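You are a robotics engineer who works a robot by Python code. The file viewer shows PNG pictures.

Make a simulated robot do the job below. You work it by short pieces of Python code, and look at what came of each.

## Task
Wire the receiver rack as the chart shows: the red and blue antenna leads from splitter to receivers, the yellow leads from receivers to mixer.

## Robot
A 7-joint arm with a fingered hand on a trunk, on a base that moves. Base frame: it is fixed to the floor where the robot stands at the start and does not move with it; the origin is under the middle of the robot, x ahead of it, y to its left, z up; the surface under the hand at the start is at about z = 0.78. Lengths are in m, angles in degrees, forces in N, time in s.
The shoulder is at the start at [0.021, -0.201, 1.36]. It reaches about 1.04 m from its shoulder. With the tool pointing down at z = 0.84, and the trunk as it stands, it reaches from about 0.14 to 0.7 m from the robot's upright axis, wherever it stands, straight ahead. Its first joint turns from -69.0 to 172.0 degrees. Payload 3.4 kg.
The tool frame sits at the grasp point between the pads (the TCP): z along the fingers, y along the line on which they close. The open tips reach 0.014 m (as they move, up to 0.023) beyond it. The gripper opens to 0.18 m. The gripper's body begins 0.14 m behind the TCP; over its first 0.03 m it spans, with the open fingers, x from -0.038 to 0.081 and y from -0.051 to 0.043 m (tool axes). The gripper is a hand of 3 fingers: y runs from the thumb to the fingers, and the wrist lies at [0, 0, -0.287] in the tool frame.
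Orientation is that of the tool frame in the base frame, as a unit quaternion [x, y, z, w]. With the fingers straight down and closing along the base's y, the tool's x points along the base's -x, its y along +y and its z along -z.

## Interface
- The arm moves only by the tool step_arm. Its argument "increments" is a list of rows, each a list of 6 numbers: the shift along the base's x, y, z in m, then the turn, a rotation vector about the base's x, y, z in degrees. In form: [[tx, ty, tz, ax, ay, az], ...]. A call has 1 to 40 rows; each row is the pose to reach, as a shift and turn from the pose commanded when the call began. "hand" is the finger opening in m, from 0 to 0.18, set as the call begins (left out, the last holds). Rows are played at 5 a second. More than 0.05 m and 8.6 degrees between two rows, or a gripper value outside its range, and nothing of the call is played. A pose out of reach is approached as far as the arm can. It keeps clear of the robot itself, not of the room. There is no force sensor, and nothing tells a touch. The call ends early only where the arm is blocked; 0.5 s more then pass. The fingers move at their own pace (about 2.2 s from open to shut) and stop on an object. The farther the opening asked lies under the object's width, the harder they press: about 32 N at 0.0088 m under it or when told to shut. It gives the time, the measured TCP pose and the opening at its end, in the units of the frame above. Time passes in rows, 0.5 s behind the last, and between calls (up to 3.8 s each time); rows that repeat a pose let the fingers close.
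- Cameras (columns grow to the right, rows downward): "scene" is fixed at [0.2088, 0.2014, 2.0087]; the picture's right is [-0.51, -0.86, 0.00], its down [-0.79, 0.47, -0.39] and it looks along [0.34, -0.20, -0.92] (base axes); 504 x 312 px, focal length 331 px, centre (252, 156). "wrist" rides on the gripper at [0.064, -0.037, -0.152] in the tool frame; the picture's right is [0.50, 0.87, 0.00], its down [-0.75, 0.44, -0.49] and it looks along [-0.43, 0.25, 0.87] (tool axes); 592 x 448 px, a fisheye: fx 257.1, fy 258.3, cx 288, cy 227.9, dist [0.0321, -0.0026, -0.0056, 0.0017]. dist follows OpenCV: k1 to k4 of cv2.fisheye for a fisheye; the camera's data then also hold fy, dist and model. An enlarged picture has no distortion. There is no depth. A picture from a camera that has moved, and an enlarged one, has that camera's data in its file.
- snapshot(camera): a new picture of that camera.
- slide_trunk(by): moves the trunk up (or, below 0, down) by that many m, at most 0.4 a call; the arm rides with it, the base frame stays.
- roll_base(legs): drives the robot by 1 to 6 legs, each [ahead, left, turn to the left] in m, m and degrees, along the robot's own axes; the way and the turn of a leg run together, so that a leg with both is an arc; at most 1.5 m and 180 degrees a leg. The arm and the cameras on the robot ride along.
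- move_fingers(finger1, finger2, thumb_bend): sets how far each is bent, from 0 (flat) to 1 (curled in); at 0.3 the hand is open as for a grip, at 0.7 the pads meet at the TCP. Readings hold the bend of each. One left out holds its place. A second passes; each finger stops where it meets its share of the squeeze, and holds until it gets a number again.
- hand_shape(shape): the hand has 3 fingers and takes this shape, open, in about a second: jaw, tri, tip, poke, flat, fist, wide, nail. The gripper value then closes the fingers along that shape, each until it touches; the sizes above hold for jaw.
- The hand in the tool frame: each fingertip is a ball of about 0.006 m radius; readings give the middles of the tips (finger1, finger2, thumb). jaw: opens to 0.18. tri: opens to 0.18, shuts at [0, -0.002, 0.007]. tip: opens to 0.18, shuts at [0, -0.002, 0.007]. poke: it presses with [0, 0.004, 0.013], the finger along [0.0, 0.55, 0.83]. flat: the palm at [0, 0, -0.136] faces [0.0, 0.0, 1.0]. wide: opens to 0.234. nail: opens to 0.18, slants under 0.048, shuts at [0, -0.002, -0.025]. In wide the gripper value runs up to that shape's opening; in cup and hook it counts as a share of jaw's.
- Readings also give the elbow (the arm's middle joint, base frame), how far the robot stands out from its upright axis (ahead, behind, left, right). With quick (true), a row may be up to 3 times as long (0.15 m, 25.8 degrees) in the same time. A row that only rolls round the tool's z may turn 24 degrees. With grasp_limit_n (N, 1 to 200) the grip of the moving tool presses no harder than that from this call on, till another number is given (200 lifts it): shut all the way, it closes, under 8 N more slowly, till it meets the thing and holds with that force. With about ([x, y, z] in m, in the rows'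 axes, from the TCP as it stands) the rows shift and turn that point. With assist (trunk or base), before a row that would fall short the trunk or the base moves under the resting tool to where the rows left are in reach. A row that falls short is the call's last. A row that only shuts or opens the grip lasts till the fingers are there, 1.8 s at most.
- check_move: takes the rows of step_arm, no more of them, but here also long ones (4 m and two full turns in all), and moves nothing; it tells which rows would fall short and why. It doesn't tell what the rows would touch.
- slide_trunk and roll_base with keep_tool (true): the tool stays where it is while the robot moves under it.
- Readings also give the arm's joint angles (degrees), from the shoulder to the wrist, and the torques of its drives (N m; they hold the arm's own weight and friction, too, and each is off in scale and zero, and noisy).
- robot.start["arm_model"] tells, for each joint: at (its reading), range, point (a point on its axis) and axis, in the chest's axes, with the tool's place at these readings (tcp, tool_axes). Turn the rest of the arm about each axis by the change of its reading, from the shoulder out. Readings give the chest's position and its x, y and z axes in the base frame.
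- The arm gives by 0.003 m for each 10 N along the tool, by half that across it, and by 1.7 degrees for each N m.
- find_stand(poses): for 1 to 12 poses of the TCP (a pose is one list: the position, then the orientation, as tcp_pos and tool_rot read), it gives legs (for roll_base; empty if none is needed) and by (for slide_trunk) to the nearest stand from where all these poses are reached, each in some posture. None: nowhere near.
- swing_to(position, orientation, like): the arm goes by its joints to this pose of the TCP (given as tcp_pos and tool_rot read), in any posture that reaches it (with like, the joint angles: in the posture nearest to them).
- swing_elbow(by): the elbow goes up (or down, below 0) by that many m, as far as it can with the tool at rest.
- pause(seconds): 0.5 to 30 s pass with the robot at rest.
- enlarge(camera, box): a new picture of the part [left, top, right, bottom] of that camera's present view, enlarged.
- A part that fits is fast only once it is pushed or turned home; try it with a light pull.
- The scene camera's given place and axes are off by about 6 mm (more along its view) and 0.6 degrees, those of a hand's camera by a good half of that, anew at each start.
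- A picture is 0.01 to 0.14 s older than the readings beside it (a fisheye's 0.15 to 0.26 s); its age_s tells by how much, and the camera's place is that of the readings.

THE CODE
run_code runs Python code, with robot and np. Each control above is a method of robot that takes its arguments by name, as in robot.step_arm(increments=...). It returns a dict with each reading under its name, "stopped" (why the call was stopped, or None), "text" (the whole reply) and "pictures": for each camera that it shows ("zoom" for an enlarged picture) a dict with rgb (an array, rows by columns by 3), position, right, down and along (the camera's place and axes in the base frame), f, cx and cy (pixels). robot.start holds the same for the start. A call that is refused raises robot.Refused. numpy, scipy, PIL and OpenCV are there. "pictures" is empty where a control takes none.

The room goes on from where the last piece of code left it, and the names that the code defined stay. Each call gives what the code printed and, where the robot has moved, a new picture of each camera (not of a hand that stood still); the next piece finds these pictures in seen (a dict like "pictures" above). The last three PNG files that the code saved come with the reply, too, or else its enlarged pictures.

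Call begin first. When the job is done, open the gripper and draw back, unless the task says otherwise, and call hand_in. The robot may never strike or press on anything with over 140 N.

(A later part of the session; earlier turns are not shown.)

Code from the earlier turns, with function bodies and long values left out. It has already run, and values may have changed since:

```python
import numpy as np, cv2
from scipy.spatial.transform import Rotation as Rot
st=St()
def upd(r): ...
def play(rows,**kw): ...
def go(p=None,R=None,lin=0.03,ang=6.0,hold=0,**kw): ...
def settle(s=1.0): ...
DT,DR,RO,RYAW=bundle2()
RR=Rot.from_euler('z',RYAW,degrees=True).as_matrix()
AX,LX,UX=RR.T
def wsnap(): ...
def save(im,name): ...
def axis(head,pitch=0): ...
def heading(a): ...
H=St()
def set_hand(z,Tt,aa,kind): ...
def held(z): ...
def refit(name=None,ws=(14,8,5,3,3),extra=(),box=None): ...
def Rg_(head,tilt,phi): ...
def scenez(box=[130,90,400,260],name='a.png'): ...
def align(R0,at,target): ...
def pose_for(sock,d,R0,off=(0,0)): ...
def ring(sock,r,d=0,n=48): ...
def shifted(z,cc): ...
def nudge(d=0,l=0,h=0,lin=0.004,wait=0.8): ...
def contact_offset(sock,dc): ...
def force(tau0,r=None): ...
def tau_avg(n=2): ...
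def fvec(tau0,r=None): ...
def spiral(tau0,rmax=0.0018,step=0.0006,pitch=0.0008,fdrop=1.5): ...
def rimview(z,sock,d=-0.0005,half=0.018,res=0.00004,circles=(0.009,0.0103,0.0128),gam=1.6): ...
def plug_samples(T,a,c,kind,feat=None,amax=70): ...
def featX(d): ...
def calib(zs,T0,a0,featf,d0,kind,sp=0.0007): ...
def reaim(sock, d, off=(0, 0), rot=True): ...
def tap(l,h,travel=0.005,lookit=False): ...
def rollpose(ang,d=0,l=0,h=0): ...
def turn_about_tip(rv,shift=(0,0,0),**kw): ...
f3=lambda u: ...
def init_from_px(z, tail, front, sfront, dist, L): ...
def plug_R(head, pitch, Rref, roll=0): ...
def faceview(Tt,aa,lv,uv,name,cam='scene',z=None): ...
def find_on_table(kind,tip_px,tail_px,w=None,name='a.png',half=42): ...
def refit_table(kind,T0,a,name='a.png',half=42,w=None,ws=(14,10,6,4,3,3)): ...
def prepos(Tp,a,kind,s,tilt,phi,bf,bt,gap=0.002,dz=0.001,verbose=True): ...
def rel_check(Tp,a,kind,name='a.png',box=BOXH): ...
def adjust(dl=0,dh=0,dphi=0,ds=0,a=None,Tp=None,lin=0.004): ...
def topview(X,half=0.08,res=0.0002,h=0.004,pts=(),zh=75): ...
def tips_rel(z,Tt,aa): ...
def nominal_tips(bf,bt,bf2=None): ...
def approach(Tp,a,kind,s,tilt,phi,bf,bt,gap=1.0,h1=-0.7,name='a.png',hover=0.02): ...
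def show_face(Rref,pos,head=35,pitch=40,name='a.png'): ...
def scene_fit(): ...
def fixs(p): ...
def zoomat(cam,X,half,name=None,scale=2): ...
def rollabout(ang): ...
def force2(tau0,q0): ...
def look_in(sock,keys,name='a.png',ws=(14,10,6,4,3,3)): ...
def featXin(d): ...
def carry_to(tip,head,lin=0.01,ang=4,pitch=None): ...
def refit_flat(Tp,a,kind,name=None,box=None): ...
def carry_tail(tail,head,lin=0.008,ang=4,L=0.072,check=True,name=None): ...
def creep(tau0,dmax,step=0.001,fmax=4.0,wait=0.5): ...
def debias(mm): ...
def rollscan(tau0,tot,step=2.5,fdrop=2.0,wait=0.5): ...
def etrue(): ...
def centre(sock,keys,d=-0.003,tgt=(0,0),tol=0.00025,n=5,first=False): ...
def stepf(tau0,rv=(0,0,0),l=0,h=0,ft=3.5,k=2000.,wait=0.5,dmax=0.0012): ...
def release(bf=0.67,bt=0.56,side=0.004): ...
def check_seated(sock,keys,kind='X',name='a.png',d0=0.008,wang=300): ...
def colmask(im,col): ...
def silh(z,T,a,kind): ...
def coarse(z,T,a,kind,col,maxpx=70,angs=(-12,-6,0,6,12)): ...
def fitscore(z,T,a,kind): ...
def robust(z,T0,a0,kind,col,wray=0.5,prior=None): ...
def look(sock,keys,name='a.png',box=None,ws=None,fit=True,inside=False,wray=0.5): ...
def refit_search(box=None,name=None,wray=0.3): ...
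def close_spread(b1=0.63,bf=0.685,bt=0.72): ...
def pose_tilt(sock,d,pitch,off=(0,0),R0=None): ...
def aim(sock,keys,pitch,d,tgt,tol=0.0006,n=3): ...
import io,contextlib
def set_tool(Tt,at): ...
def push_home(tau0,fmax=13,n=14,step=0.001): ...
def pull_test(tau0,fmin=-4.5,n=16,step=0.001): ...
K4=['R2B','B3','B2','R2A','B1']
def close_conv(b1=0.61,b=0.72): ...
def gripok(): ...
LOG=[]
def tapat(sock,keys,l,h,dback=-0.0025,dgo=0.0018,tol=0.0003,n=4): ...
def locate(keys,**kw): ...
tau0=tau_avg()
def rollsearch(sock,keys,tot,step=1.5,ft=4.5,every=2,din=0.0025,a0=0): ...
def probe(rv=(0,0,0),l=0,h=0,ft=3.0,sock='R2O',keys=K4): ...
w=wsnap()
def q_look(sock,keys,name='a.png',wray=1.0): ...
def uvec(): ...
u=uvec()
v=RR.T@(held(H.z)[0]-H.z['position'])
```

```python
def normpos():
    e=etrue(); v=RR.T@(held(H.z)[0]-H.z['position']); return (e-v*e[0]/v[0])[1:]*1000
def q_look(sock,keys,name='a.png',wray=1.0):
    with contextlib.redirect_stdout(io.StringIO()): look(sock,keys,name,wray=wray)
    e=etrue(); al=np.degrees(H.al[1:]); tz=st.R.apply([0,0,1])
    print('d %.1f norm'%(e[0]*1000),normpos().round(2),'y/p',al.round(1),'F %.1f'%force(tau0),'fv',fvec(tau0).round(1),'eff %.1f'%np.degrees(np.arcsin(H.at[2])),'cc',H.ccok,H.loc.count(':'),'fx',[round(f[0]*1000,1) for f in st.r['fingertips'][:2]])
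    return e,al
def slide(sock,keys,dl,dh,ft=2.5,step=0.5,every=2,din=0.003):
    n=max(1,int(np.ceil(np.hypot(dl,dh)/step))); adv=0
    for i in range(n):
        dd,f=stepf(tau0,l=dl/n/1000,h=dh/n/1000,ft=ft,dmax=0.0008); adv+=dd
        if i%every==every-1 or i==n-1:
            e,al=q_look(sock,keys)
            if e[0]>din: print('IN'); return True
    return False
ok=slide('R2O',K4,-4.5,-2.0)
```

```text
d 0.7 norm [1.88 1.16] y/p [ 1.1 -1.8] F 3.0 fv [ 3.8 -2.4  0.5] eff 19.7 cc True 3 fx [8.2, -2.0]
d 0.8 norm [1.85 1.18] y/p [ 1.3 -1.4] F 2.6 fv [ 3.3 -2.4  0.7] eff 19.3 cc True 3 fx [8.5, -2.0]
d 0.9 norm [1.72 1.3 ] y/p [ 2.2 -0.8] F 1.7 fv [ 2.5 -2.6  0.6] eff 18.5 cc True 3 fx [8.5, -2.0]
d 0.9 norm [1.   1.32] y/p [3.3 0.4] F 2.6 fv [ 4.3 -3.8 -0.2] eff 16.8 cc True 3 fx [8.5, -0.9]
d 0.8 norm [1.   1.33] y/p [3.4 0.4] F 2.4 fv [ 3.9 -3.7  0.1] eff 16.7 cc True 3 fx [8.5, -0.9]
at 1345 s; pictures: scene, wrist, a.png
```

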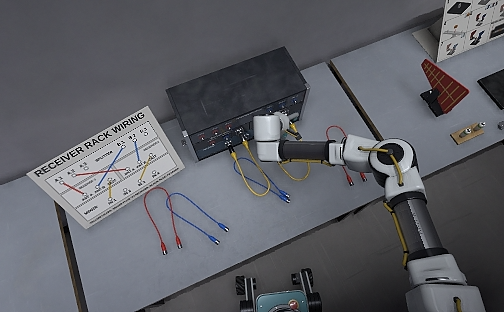

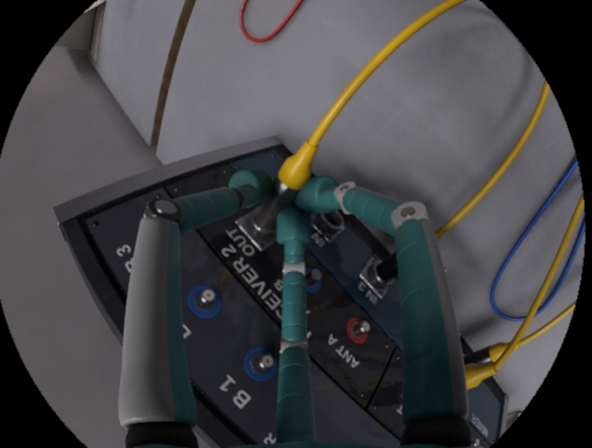

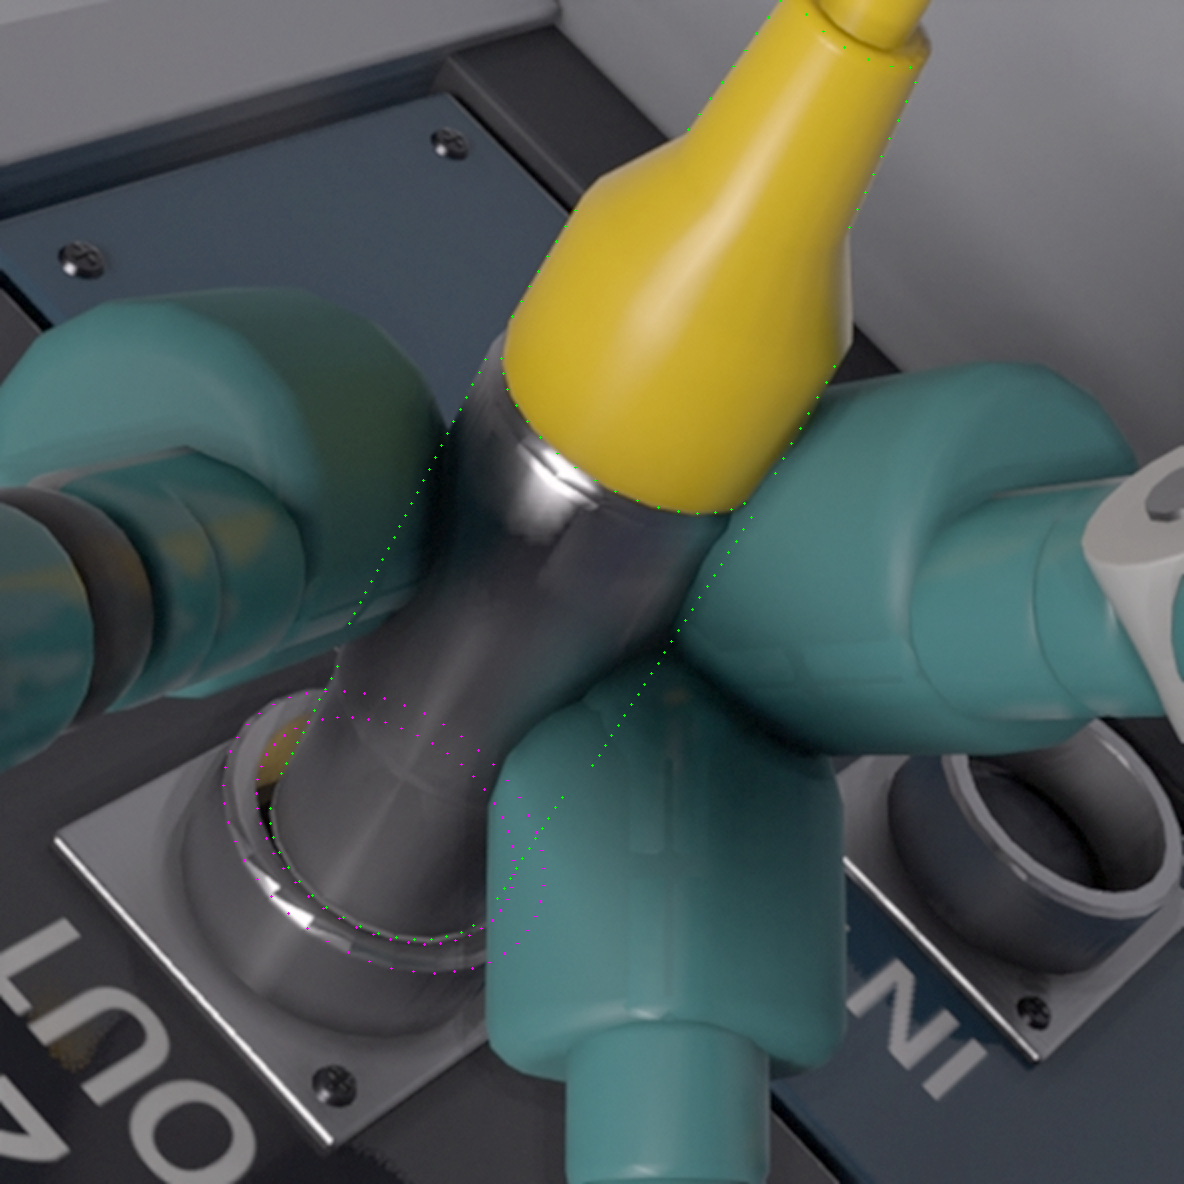

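```python
H.bias-=0.8/0.70; print(H.bias)
go(st.p-AX*0.004,hold=1); settle(0.6); q_look('R2O',K4)
dR=align(Rot.identity(),RR@H.al,axis(RYAW,1.5)); turn_about_tip(np.degrees(dR.as_rotvec()),ang=3); settle(0.8); q_look('R2O',K4)
tau0=tau_avg(3)
TL=[]
def tapn(sock,keys,l,h,dback=-0.002,dgo=0.0014,tol=0.00025,n=4):
    e=etrue(); f=force(tau0); back=max(0,f)/2000+e[0]-dback
    go(st.p-AX*back,hold=1); settle(0.5)
    with contextlib.redirect_stdout(io.StringIO()):
        for i in range(n):
            look(sock,keys,None,wray=2.0); e0=etrue()
            if np.hypot(l-e0[1],h-e0[2])<tol or i==n-1: break
            q2=st.p+LX*(l-e0[1])*0.8+UX*(h-e0[2])*0.8+AX*(dback-e0[0])*0.8
            play([(q2-AX*0.002,st.R),(q2-AX*0.002,st.R),(q2,st.R)]); settle(0.5)
    n=int(np.ceil((dgo-e0[0])/0.0012)); play([(st.p+AX*(dgo-e0[0])*(i+1)/n,st.R) for i in range(n)]); settle(0.6)
    for i in range(4):
        if force(tau0)>2.2: break
        nudge(d=0.0008,wait=0.5)
    print('aim',(l*1000,h*1000),'free',(e0*1000).round(2),end=' -> '); e,al=q_look(sock,keys); TL.append((sock,e0,e,normpos(),al,force(tau0)))
    return e[0]>0.0022
for l,h in [(0,0),(0,-0.5),(0,-1.0),(0,-1.5)]:
    if tapn('R2O',K4,l/1000,h/1000): print('IN'); break
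```

```text
0.5571428571428569
d -2.2 norm [-0.44 -0.53] y/p [ 3. -0.] F -0.6 fv [-0.2 -2.   0.8] eff 17.4 cc True 3 fx [6.8, -2.4]
d -3.1 norm [-1.34 -1.67] y/p [-0.1  1.7] F -0.8 fv [ 0.5 -2.7 -0.2] eff 17.3 cc True 3 fx [7.2, -2.4]
aim (0.0, 0.0) free [-1.    0.22 -0.42] -> d 0.3 norm [0.49 0.47] y/p [0.6 2.5] F 2.3 fv [ 2.9 -0.1 -1.2] eff 16.3 cc True 3 fx [8.1, -0.2]
aim (0.0, -0.5) free [-1.31 -0.12  0.14] -> d 0.2 norm [-0.31  0.37] y/p [-0.4  1.5] F 3.0 fv [ 3.6 -0.3 -0.9] eff 17.6 cc True 3 fx [8.1, -0.5]
aim (0.0, -1.0) free [-1.72 -0.   -0.77] -> d 0.0 norm [ 0.02 -1.35] y/p [0.1 0.3] F 2.5 fv [ 2.9 -0.4 -0.4] eff 18.3 cc True 3 fx [8.1, -1.6]
aim (0.0, -1.5) free [-2.37  0.91 -1.96] -> d 0.1 norm [ 0.08 -1.78] y/p [0.1 1.5] F 2.9 fv [ 3.6  0.1 -1.4] eff 17.3 cc True 3 fx [8.1, -0.8]
at 1380 s; pictures: scene, wrist, a.png
```

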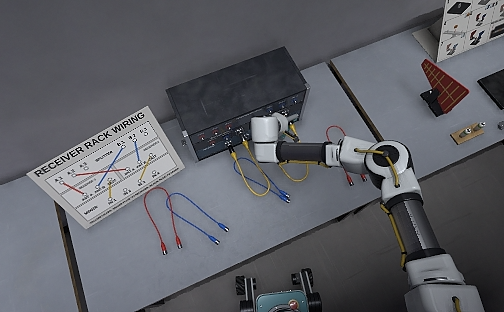

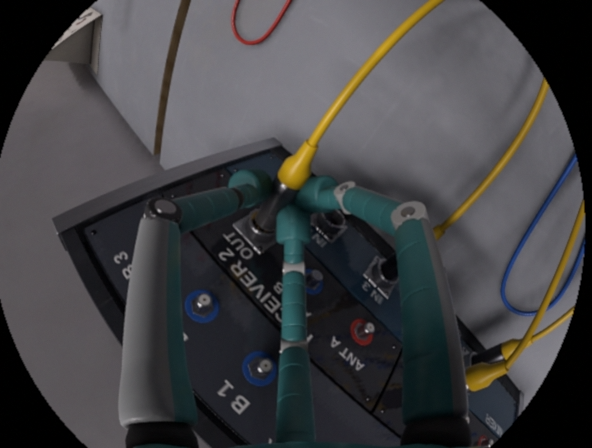

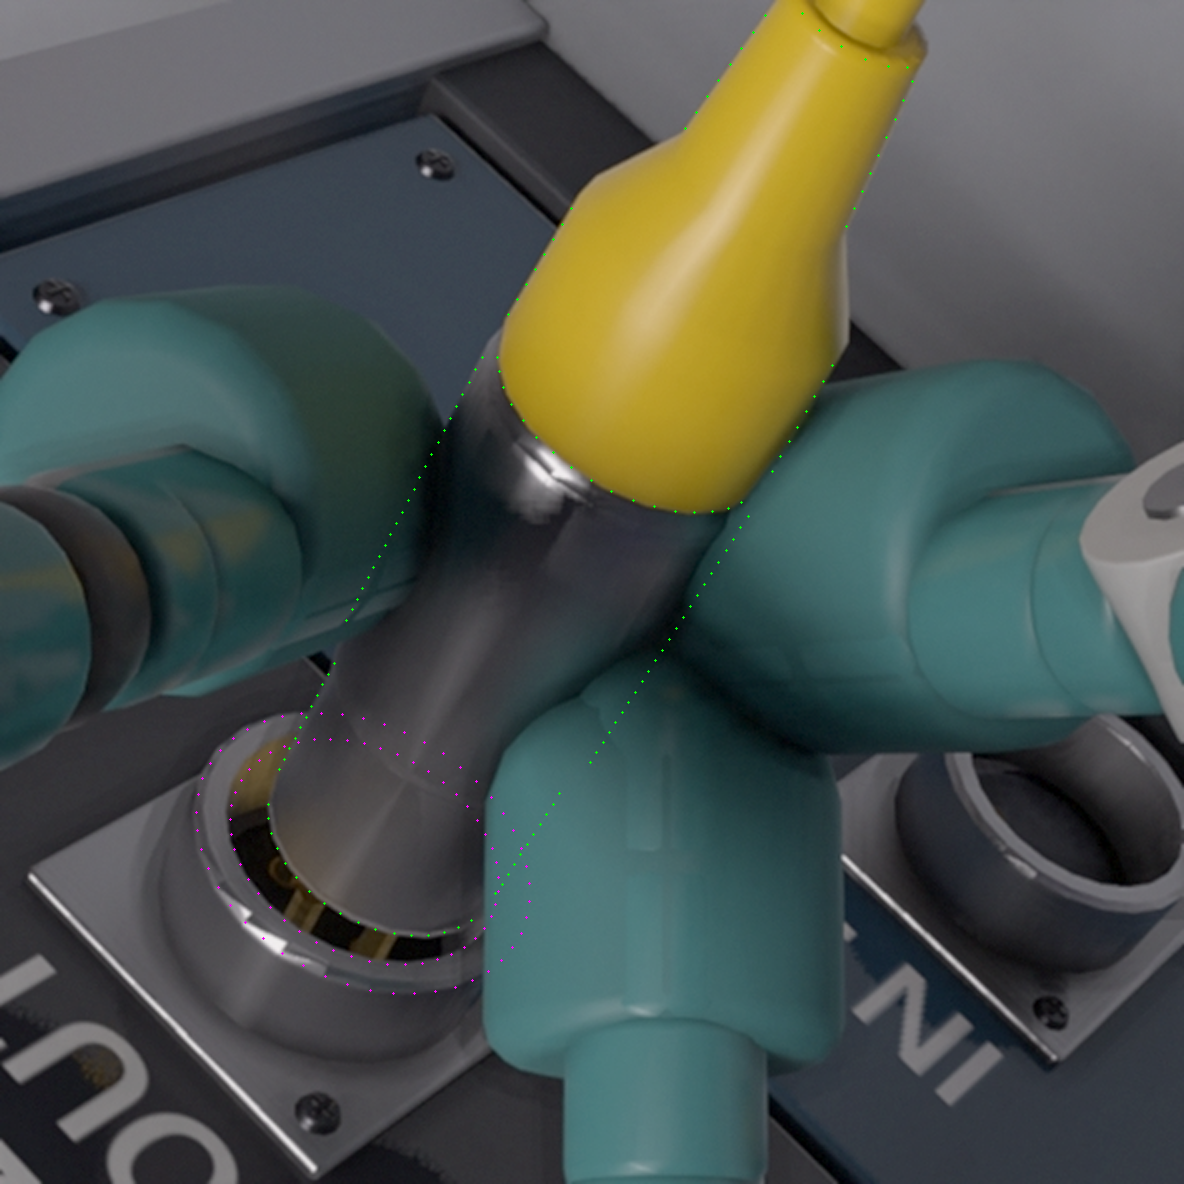

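```python
def tapq(sock,keys,tgt,gain=0.8,back=0.0035,fmin=2.2):
    n0=normpos(); dl,dh=(np.array(tgt)-n0)*gain/1000; f=force(tau0)
    p=st.p+LX*dl+UX*dh+AX*np.clip((2.8-f)/2000,-0.001,0.001)
    play([(st.p-AX*back,st.R),(p-AX*back,st.R),(p-AX*back,st.R),(p-AX*back*0.66,st.R),(p-AX*back*0.33,st.R),(p,st.R)]); settle(0.5)
    for i in range(4):
        if force(tau0)>fmin: break
        nudge(d=0.0008,wait=0.5)
    print('aim',np.round(tgt,2),end=' -> '); e,al=q_look(sock,keys); TL.append((sock,None,e,normpos(),al,force(tau0)))
    return e[0]>0.0018
for tg in [(0,-0.6),(0,-0.6),(0,-0.3),(0.3,-0.5),(-0.3,-0.5),(0,-0.9),(0.3,-0.2),(-0.3,-0.2),(0.3,-0.9),(-0.3,-0.9)]:
    if tapq('R2O',K4,tg): print('IN'); break
    if np.abs(np.degrees(H.al[1:])).max()>5: break
```

```text
aim [ 0.  -0.6] -> d 0.0 norm [ 0.55 -1.55] y/p [-0.1  0.7] F 2.5 fv [ 2.8  0.1 -0.7] eff 18.0 cc True 3 fx [8.1, -1.8]
aim [ 0.  -0.6] -> d 0.4 norm [-0.16  0.9 ] y/p [0.2 3.2] F 2.4 fv [ 3.8 -1.2 -1.8] eff 15.8 cc True 3 fx [8.1, -1.8]
aim [ 0.  -0.3] -> d -0.1 norm [-0.24 -1.07] y/p [0.1 1.9] F 2.3 fv [ 2.8  0.  -0.9] eff 17.0 cc True 3 fx [8.1, -1.4]
aim [ 0.3 -0.5] -> d 0.4 norm [ 2.74 -2.06] y/p [-0.1  0.9] F 4.1 fv [ 5.4 -0.4 -2.2] eff 17.9 cc True 3 fx [8.2, -1.0]
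aim [-0.3 -0.5] -> d 0.4 norm [-1.36  1.3 ] y/p [-0.1  3.5] F 2.8 fv [ 4.1 -0.8 -2. ] eff 15.7 cc True 3 fx [7.5, -2.4]
aim [ 0.  -0.9] -> d 0.1 norm [-0.31 -1.  ] y/p [1.3 2.5] F 2.9 fv [ 3.8 -1.  -1.1] eff 16.0 cc True 3 fx [8.2, -1.1]
aim [ 0.3 -0.2] -> d 0.3 norm [1.01 0.68] y/p [3.4 3.4] F 3.2 fv [ 4.  -0.  -1.7] eff 14.0 cc True 3 fx [8.2, -1.3]
aim [-0.3 -0.2] -> d -0.3 norm [-0.33 -1.2 ] y/p [2.4 2.7] F 2.4 fv [ 3.  -0.5 -0.8] eff 15.1 cc True 4 fx [8.2, -1.3]
aim [ 0.3 -0.9] -> d -0.2 norm [ 0.7  -0.67] y/p [4.1 3.9] F 3.2 fv [ 4.3 -0.7 -1.6] eff 13.3 cc True 3 fx [8.2, -1.3]
aim [-0.3 -0.9] -> d -0.5 norm [-0.77 -0.62] y/p [2.5 3.5] F 3.0 fv [ 4.1 -0.7 -1.6] eff 14.4 cc True 3 fx [8.2, -1.3]
at 1402 s; pictures: scene, wrist, a.png
```

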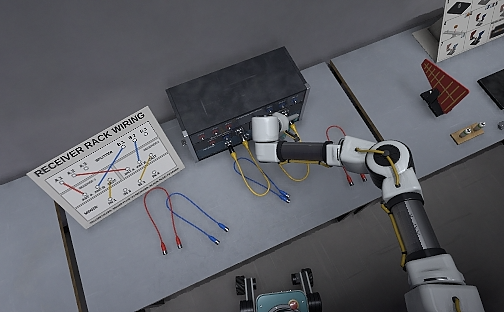

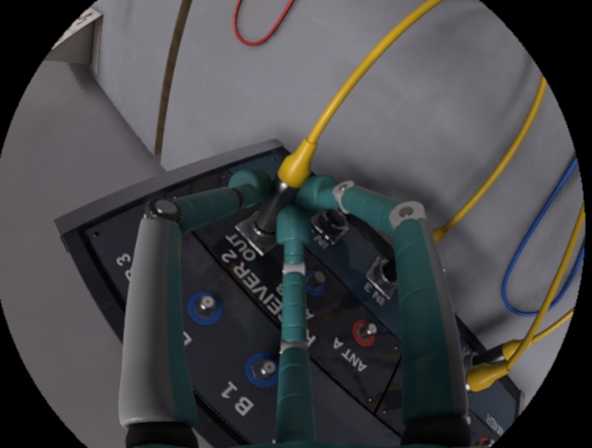

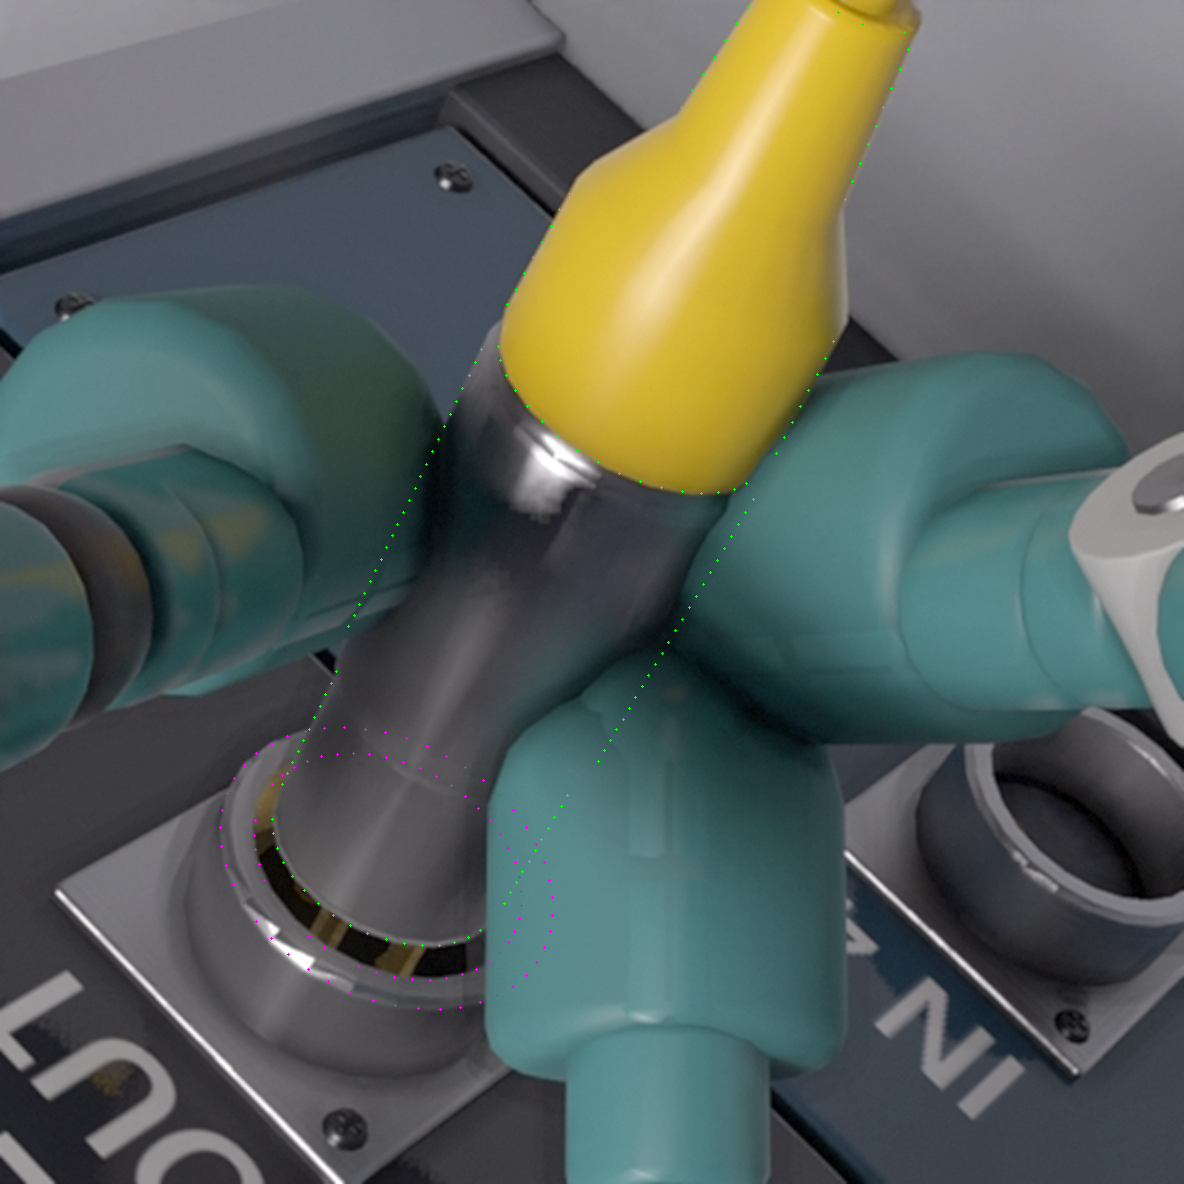

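```python
def tapq(sock,keys,tgt,gain=0.35,back=0.003,fmin=1.8,rv=(0,0,0)):
    n0=normpos(); dl,dh=(np.array(tgt)-n0)*gain/1000; f=force(tau0)
    dR=Rot.from_rotvec(np.radians(1)*np.array(rv)); R=dR*st.R
    p=st.p+st.R.apply(H.Tt)-R.apply(H.Tt)+LX*dl+UX*dh+AX*np.clip((2.3-f)/2000,-0.001,0.001)
    play([(st.p-AX*back,st.R),(p-AX*back,R),(p-AX*back,R),(p-AX*back,R),(p-AX*back,R)]+[(p-AX*back*k/6,R) for k in range(5,-1,-1)]); settle(0.5)
    for i in range(4):
        if force(tau0)>fmin: break
        nudge(d=0.0008,wait=0.5)
    print('aim',np.round(tgt,2),end=' -> '); e,al=q_look(sock,keys); TL.append((sock,None,e,normpos(),al,force(tau0)))
    return e[0]>0.0018
for i in range(16):
    al=np.degrees(H.al[1:]); rv=-UX*(al[0] if abs(al[0])>1.5 else 0)*0.6
    if tapq('R2O',K4,(0,-0.3),rv=rv): print('IN'); break
    if np.abs(np.degrees(H.al[1:])).max()>6: break
```

```text
aim [ 0.  -0.3] -> d -0.4 norm [ 0.23 -0.45] y/p [2.4 3.6] F 3.0 fv [ 3.3  0.3 -0.7] eff 13.4 cc True 3 fx [8.2, -1.3]
aim [ 0.  -0.3] -> d -0.5 norm [ 0.35 -0.94] y/p [0.5 2.5] F 2.0 fv [ 2.2 -0.5 -0.2] eff 14.7 cc True 3 fx [8.2, -1.3]
aim [ 0.  -0.3] -> d -0.1 norm [-0.12  0.04] y/p [0.8 4.7] F 2.1 fv [ 2.6 -0.8 -0.5] eff 12.6 cc True 4 fx [8.2, -1.3]
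aim [ 0.  -0.3] -> d -0.7 norm [-0.53 -0.58] y/p [0.1 3. ] F 3.2 fv [ 3.8 -0.1 -1.3] eff 14.3 cc True 3 fx [8.2, -1.3]
aim [ 0.  -0.3] -> d -0.6 norm [ 0.72 -0.85] y/p [-0.2  3.6] F 1.9 fv [ 2.   0.5 -0.8] eff 14.1 cc True 4 fx [8.2, -1.3]
aim [ 0.  -0.3] -> d -0.3 norm [ 0.61 -0.09] y/p [1.6 2.5] F 2.3 fv [ 2.8 -0.8 -0.4] eff 14.0 cc True 3 fx [8.2, -1.3]
aim [ 0.  -0.3] -> d -0.1 norm [0.05 0.33] y/p [0.6 3.1] F 3.6 fv [ 3.9 -0.1 -0.6] eff 13.3 cc True 4 fx [8.1, -0.6]
aim [ 0.  -0.3] -> d -0.1 norm [-0.08  0.32] y/p [0.7 4.4] F 4.0 fv [ 4.3 -0.1 -0.6] eff 12.1 cc True 4 fx [7.0, -0.1]
aim [ 0.  -0.3] -> d -0.4 norm [ 0.27 -0.8 ] y/p [0.1 2. ] F 2.4 fv [ 2.8 -0.6 -0.6] eff 14.7 cc True 4 fx [7.0, -1.5]
aim [ 0.  -0.3] -> d -0.5 norm [-0.06 -0.37] y/p [1.2 3.4] F 2.9 fv [ 3.9 -1.  -1.4] eff 12.8 cc True 4 fx [8.1, 0.5]
aim [ 0.  -0.3] -> d -0.3 norm [0.18 0.48] y/p [1.9 4. ] F 2.6 fv [ 3.  -0.3 -0.5] eff 11.9 cc True 4 fx [8.1, 0.5]
aim [ 0.  -0.3] -> d -0.6 norm [ 0.18 -0.51] y/p [-0.1  3.3] F 3.6 fv [ 5.  -1.1 -2.1] eff 13.0 cc True 4 fx [8.1, 0.5]
aim [ 0.  -0.3] -> d -0.6 norm [ 0.46 -0.38] y/p [0.7 3.6] F 3.0 fv [ 4.  -1.2 -1.4] eff 12.4 cc True 4 fx [8.1, 0.5]
aim [ 0.  -0.3] -> d -0.5 norm [0.65 0.45] y/p [1.5 4.3] F 3.0 fv [ 3.9 -0.9 -1.2] eff 11.5 cc True 4 fx [8.1, 0.4]
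aim [ 0.  -0.3] -> d -0.8 norm [-0.31 -0.79] y/p [0.6 3.1] F 2.4 fv [ 2.5 -0.5  0.2] eff 12.9 cc True 4 fx [8.1, -0.1]
aim [ 0.  -0.3] -> d -0.4 norm [0.21 0.05] y/p [1.3 4.4] F 2.4 fv [ 2.9 -0.6 -0.7] eff 11.5 cc True 4 fx [8.1, -0.1]
at 1454 s; pictures: scene, wrist, a.png
```

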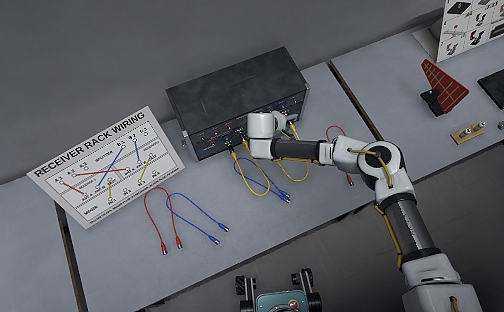

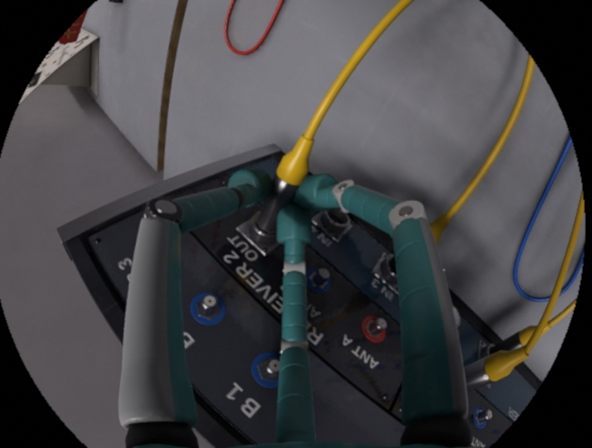

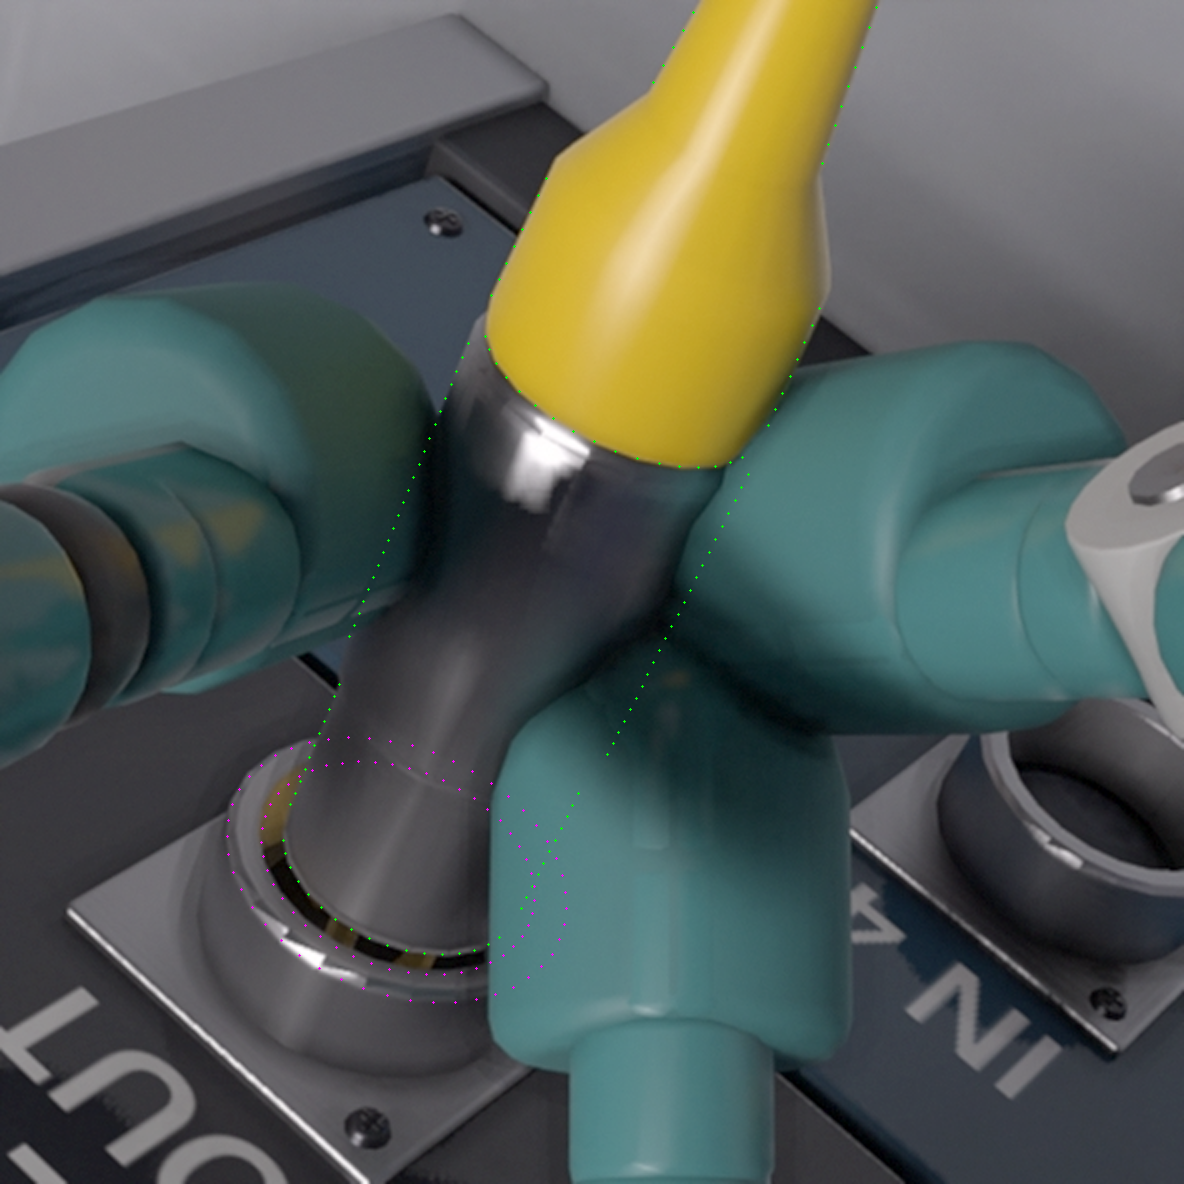

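```python
def hinge_rot(deg):
    tz=st.R.apply([0,0,1]); ax=np.cross(tz,AX); ax/=np.linalg.norm(ax)
    C=st.p+st.R.apply(H.Tt-H.at*(H.Tt@H.at))   # point of the plug axis nearest the TCP
    dR=Rot.from_rotvec(ax*np.radians(deg)); go(C+dR.apply(st.p-C),dR*st.R,ang=2); settle(0.5)
print(H.Tt,H.at)
def pushlevel(sock,keys,ft,n=1,tp=0.0,gain=0.5,din=0.002):
    for i in range(n):
        al=H.al[1:]-np.array([0,np.radians(tp)]); L=abs(H.Tt@H.at)
        sh=np.clip(al*L*gain,-0.001,0.001)
        stepf(tau0,l=sh[0],h=sh[1],ft=ft,dmax=0.001); e,a=q_look(sock,keys)
        if e[0]>din: print('IN'); return 1
        if np.abs(a).max()>8 or np.linalg.norm(normpos())>2.0: return -1
    return 0
r=pushlevel('R2O',K4,6,3,tp=3)
if r==0: r=pushlevel('R2O',K4,8,3,tp=1.5)
```

```text
[-0.0252 -0.0064  0.0202] [-0.9709  0.1334  0.1989]
d -0.4 norm [0.26 0.07] y/p [1.3 4. ] F 4.0 fv [ 4.4 -0.4 -0.6] eff 11.7 cc True 4 fx [8.1, -0.1]
d -0.5 norm [0.61 0.23] y/p [1.4 4.8] F 6.7 fv [ 7.7  0.  -2.4] eff 10.9 cc True 4 fx [9.3, -0.2]
d -0.6 norm [0.65 0.1 ] y/p [-0.1  3.8] F 6.3 fv [ 6.5  1.2 -1.3] eff 12.4 cc True 3 fx [9.3, -0.2]
d -0.5 norm [0.63 0.19] y/p [0.1 3.6] F 6.8 fv [ 7.2  0.3 -1.2] eff 12.6 cc True 4 fx [9.3, -0.2]
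d -0.4 norm [0.75 0.26] y/p [0.8 3.1] F 7.8 fv [ 8.8 -0.2 -1.9] eff 12.7 cc True 3 fx [9.3, -0.2]
d -0.4 norm [0.73 0.27] y/p [0.7 3.1] F 7.9 fv [ 8.8 -0.1 -2. ] eff 12.7 cc True 4 fx [9.3, -0.2]
at 1460 s; pictures: scene, wrist, a.png
```

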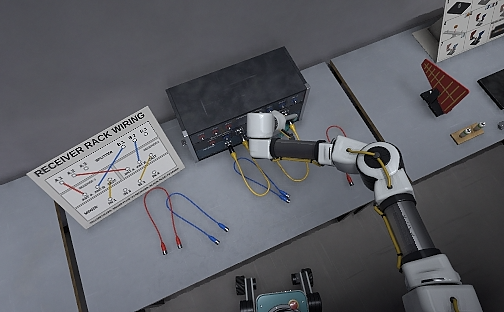

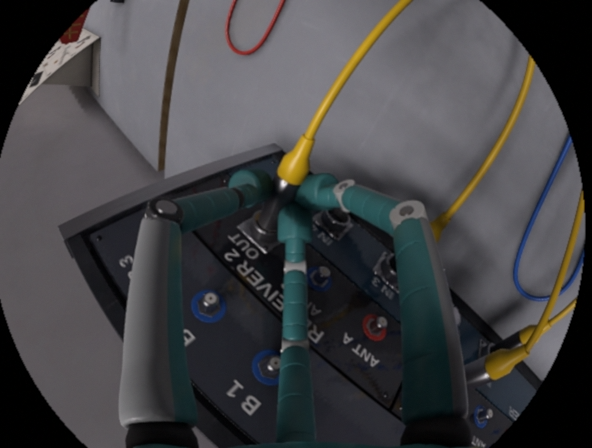

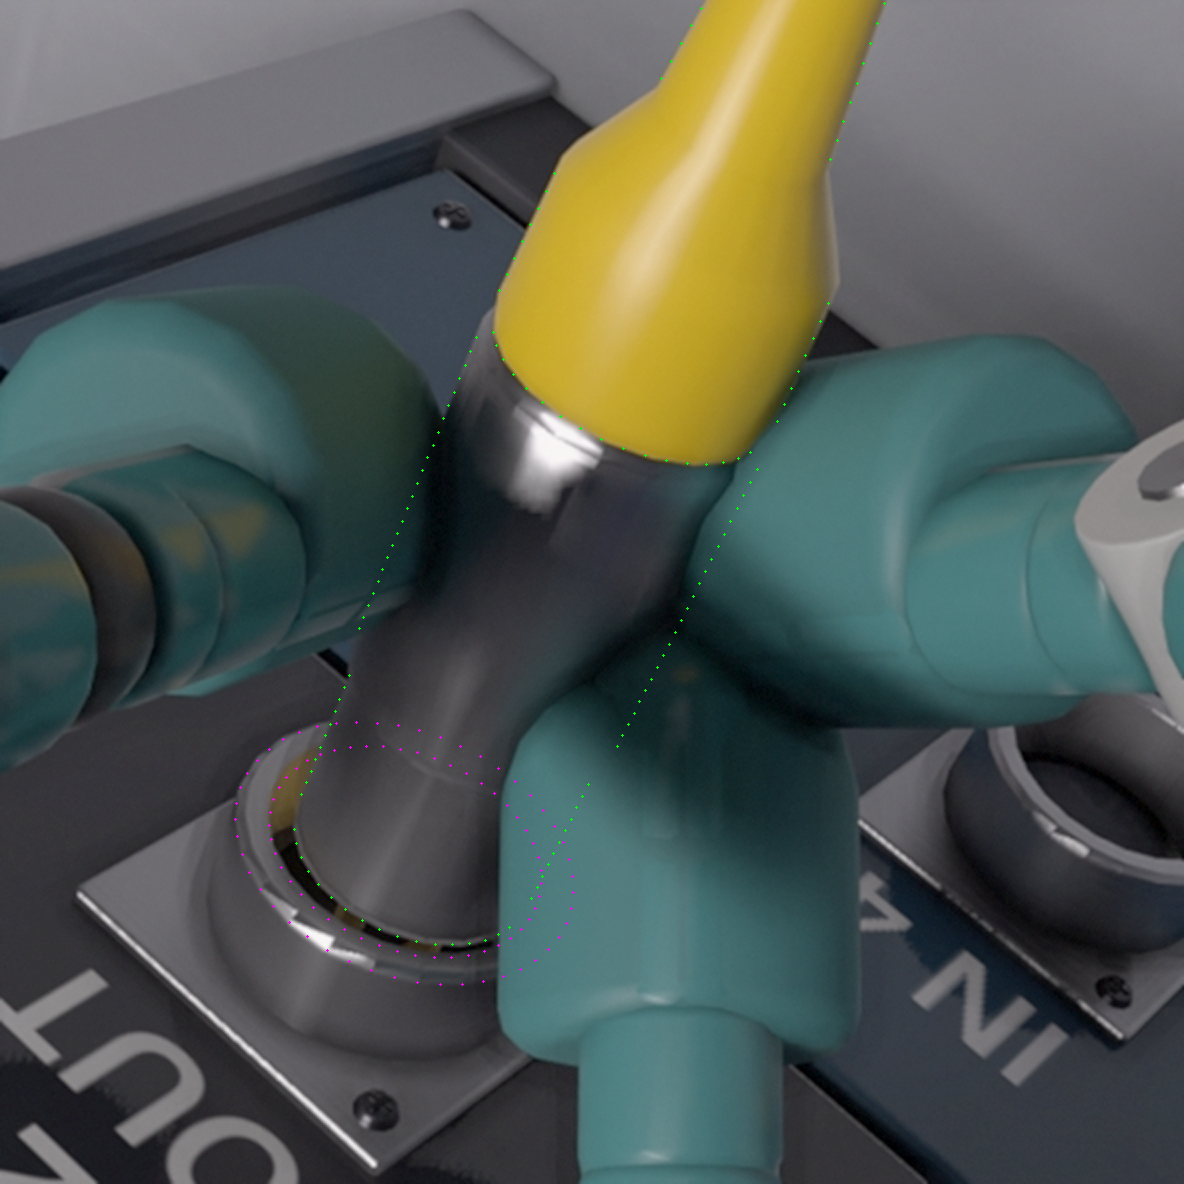

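```python
for i in range(7):
    hinge_rot(2.0); r=pushlevel('R2O',K4,7,1,tp=1.0,gain=0.7)
    if r: break
```

```text
d -0.3 norm [0.74 0.6 ] y/p [1.1 1.3] F 7.2 fv [ 7.5  0.5 -1.1] eff 15.7 cc True 3 fx [9.3, -0.2]
d 0.1 norm [0.94 0.7 ] y/p [0.3 0.5] F 7.6 fv [ 7.9  0.6 -1.1] eff 18.7 cc True 4 fx [9.3, -0.2]
d -0.7 norm [1.02 0.74] y/p [0.2 0.3] F 7.6 fv [ 7.3  1.1 -0.4] eff 21.1 cc True 3 fx [9.3, 0.0]
d -1.1 norm [1.16 0.72] y/p [-0.4  0.6] F 6.2 fv [5.  2.  0.3] eff 23.3 cc True 4 fx [9.3, 0.0]
d -1.2 norm [1.34 0.78] y/p [0.1 0.5] F 6.4 fv [5.2 1.8 0.2] eff 25.1 cc True 4 fx [9.3, 0.0]
d -1.2 norm [1.47 0.92] y/p [1.1 1.7] F 6.5 fv [ 6.5  1.  -0.9] eff 25.4 cc True 4 fx [9.3, 0.0]
d -1.3 norm [1.72 1.01] y/p [0.5 1.5] F 6.8 fv [4.4 2.7 1. ] eff 28.0 cc True 4 fx [9.3, 0.0]
at 1475 s; pictures: scene, wrist, a.png
```

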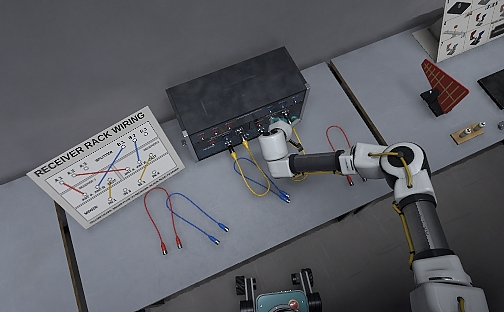

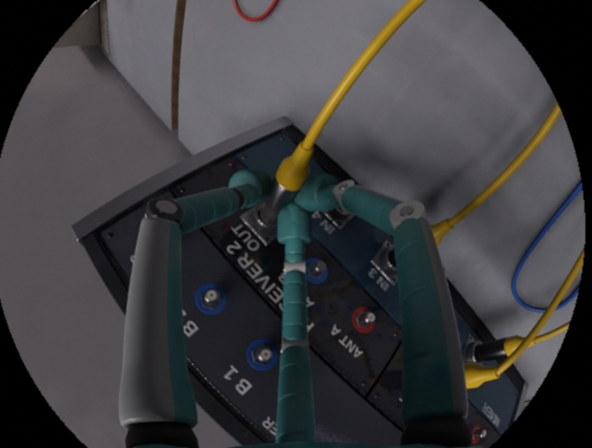

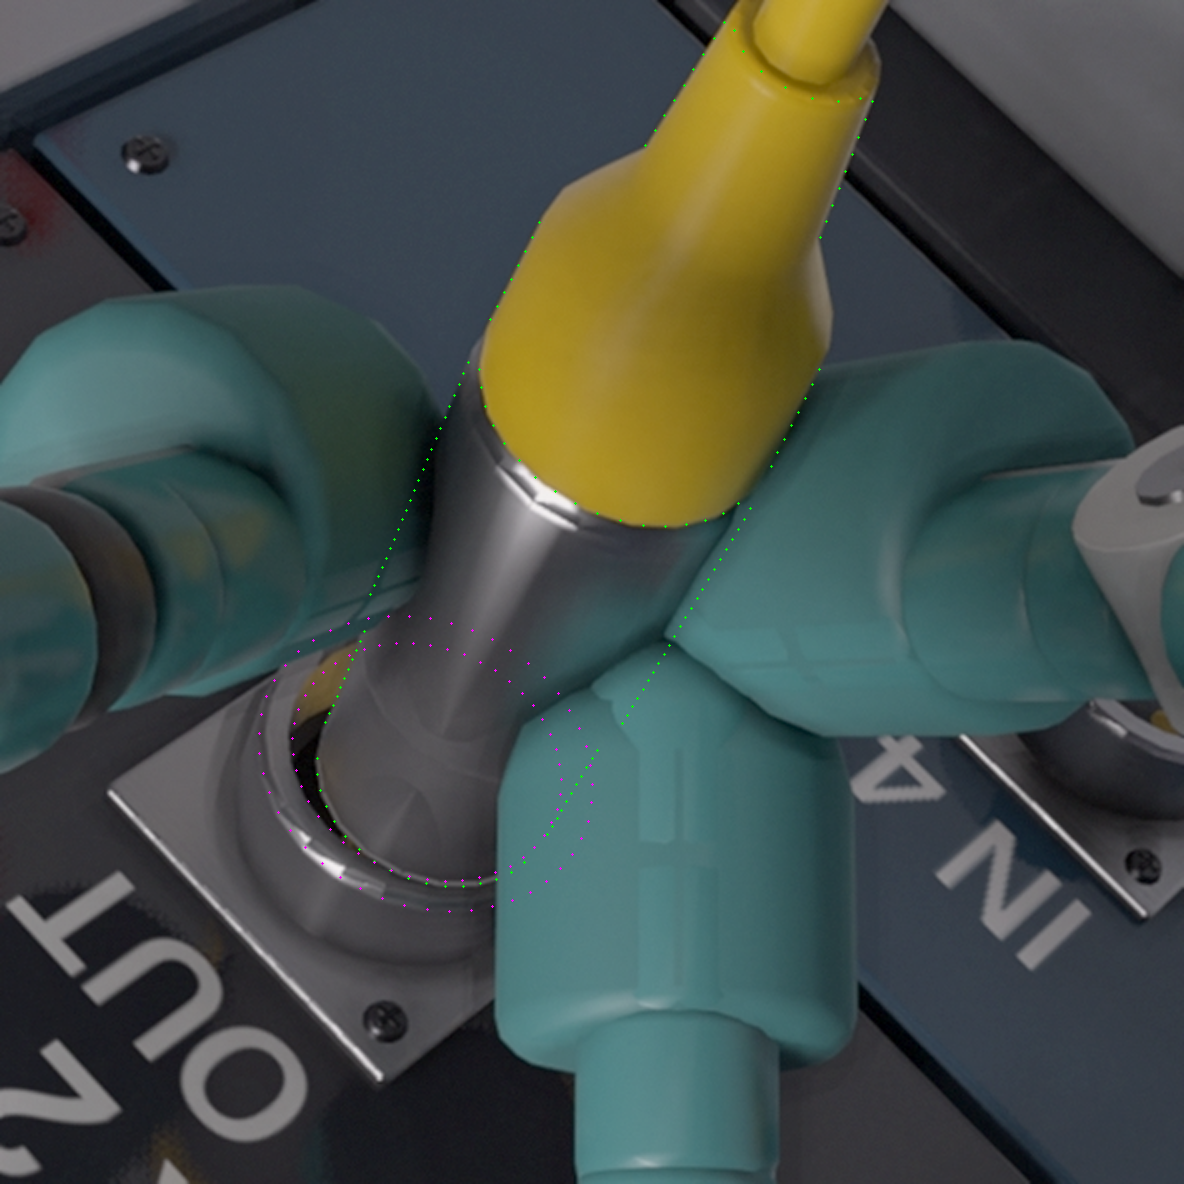

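```python
H.bias+=1.2/0.8
def wiggle(amp=3.0,n=1,shift=(0,0,0),rv=(0,0,0)):
    tip=st.p+st.R.apply(H.Tt); R0=Rot.from_rotvec(np.radians(1)*np.array(rv))*st.R; a=R0.apply(H.at); sh=RR@np.array(shift); rows=[]
    seq=[0.5,1,1,0.5,0,-0.5,-1,-1,-0.5,0]*n
    for i,k in enumerate(seq):
        R=Rot.from_rotvec(a*np.radians(amp*k))*R0; rows.append((tip+sh*min(1,(i+1)/4)-R.apply(H.Tt),R))
    play(rows); settle(0.5)
def steer(sock,keys,tgt,n,ft=5,amp=3,amax=5.0,din=0.002,g=0.5):
    for i in range(n):
        f=force(tau0); dd=float(np.clip((ft-f)/2000,-0.001,0.001)); er=np.array(tgt)-normpos(); sh=np.clip(er*g,-0.7,0.7)/1000
        al=np.degrees(H.al[1:]); m=np.linalg.norm(al); rv=np.zeros(3)
        if m>amax: ex=al*(1-amax/m); rv=LX*ex[1]-UX*ex[0]
        wiggle(amp,1,(dd,sh[0],sh[1]),rv); e,al=q_look(sock,keys)
        if e[0]>din: print('IN'); return 1
        if np.abs(al).max()>10 or np.linalg.norm(normpos())>3.0 or abs(st.r['fingertips'][0][0])>0.012: return -1
    return 0
q_look('R2O',K4); r=steer('R2O',K4,(0,-0.1),8)
```

```text
d 0.1 norm [1.72 1.02] y/p [0.5 1.5] F 6.8 fv [4.4 2.7 1. ] eff 28.0 cc True 4 fx [9.3, 0.0]
d -0.1 norm [1.82 0.92] y/p [1.1 2.9] F 5.3 fv [4.3 1.6 0.1] eff 26.4 cc True 4 fx [7.4, -0.6]
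d 0.0 norm [1.83 0.89] y/p [2.2 2.6] F 5.3 fv [ 5.3  0.2 -0.1] eff 26.3 cc True 4 fx [7.4, -0.6]
d -0.2 norm [1.68 0.75] y/p [2.7 3.7] F 3.9 fv [3.4 0.3 0.5] eff 25.2 cc True 4 fx [7.4, -0.6]
d -0.2 norm [1.67 0.72] y/p [3.3 4.6] F 4.9 fv [4.1 0.7 0.6] eff 24.1 cc True 4 fx [8.6, -0.6]
d -0.1 norm [1.66 0.58] y/p [3.7 4.2] F 5.6 fv [4.7 1.  0.4] eff 23.6 cc True 4 fx [8.6, -0.6]
d -0.2 norm [1.47 0.64] y/p [3.8 5. ] F 4.1 fv [3.9 0.1 0.2] eff 22.5 cc True 4 fx [8.6, -0.6]
d 0.1 norm [1.29 0.78] y/p [4.6 4.6] F 4.7 fv [ 5.4 -0.5 -0.6] eff 20.8 cc True 4 fx [9.0, -0.5]
d 0.2 norm [1.12 0.66] y/p [4.8 4.4] F 4.9 fv [ 5.7 -0.5 -0.7] eff 19.4 cc True 4 fx [9.0, 0.7]
at 1499 s; pictures: scene, wrist, a.png
```

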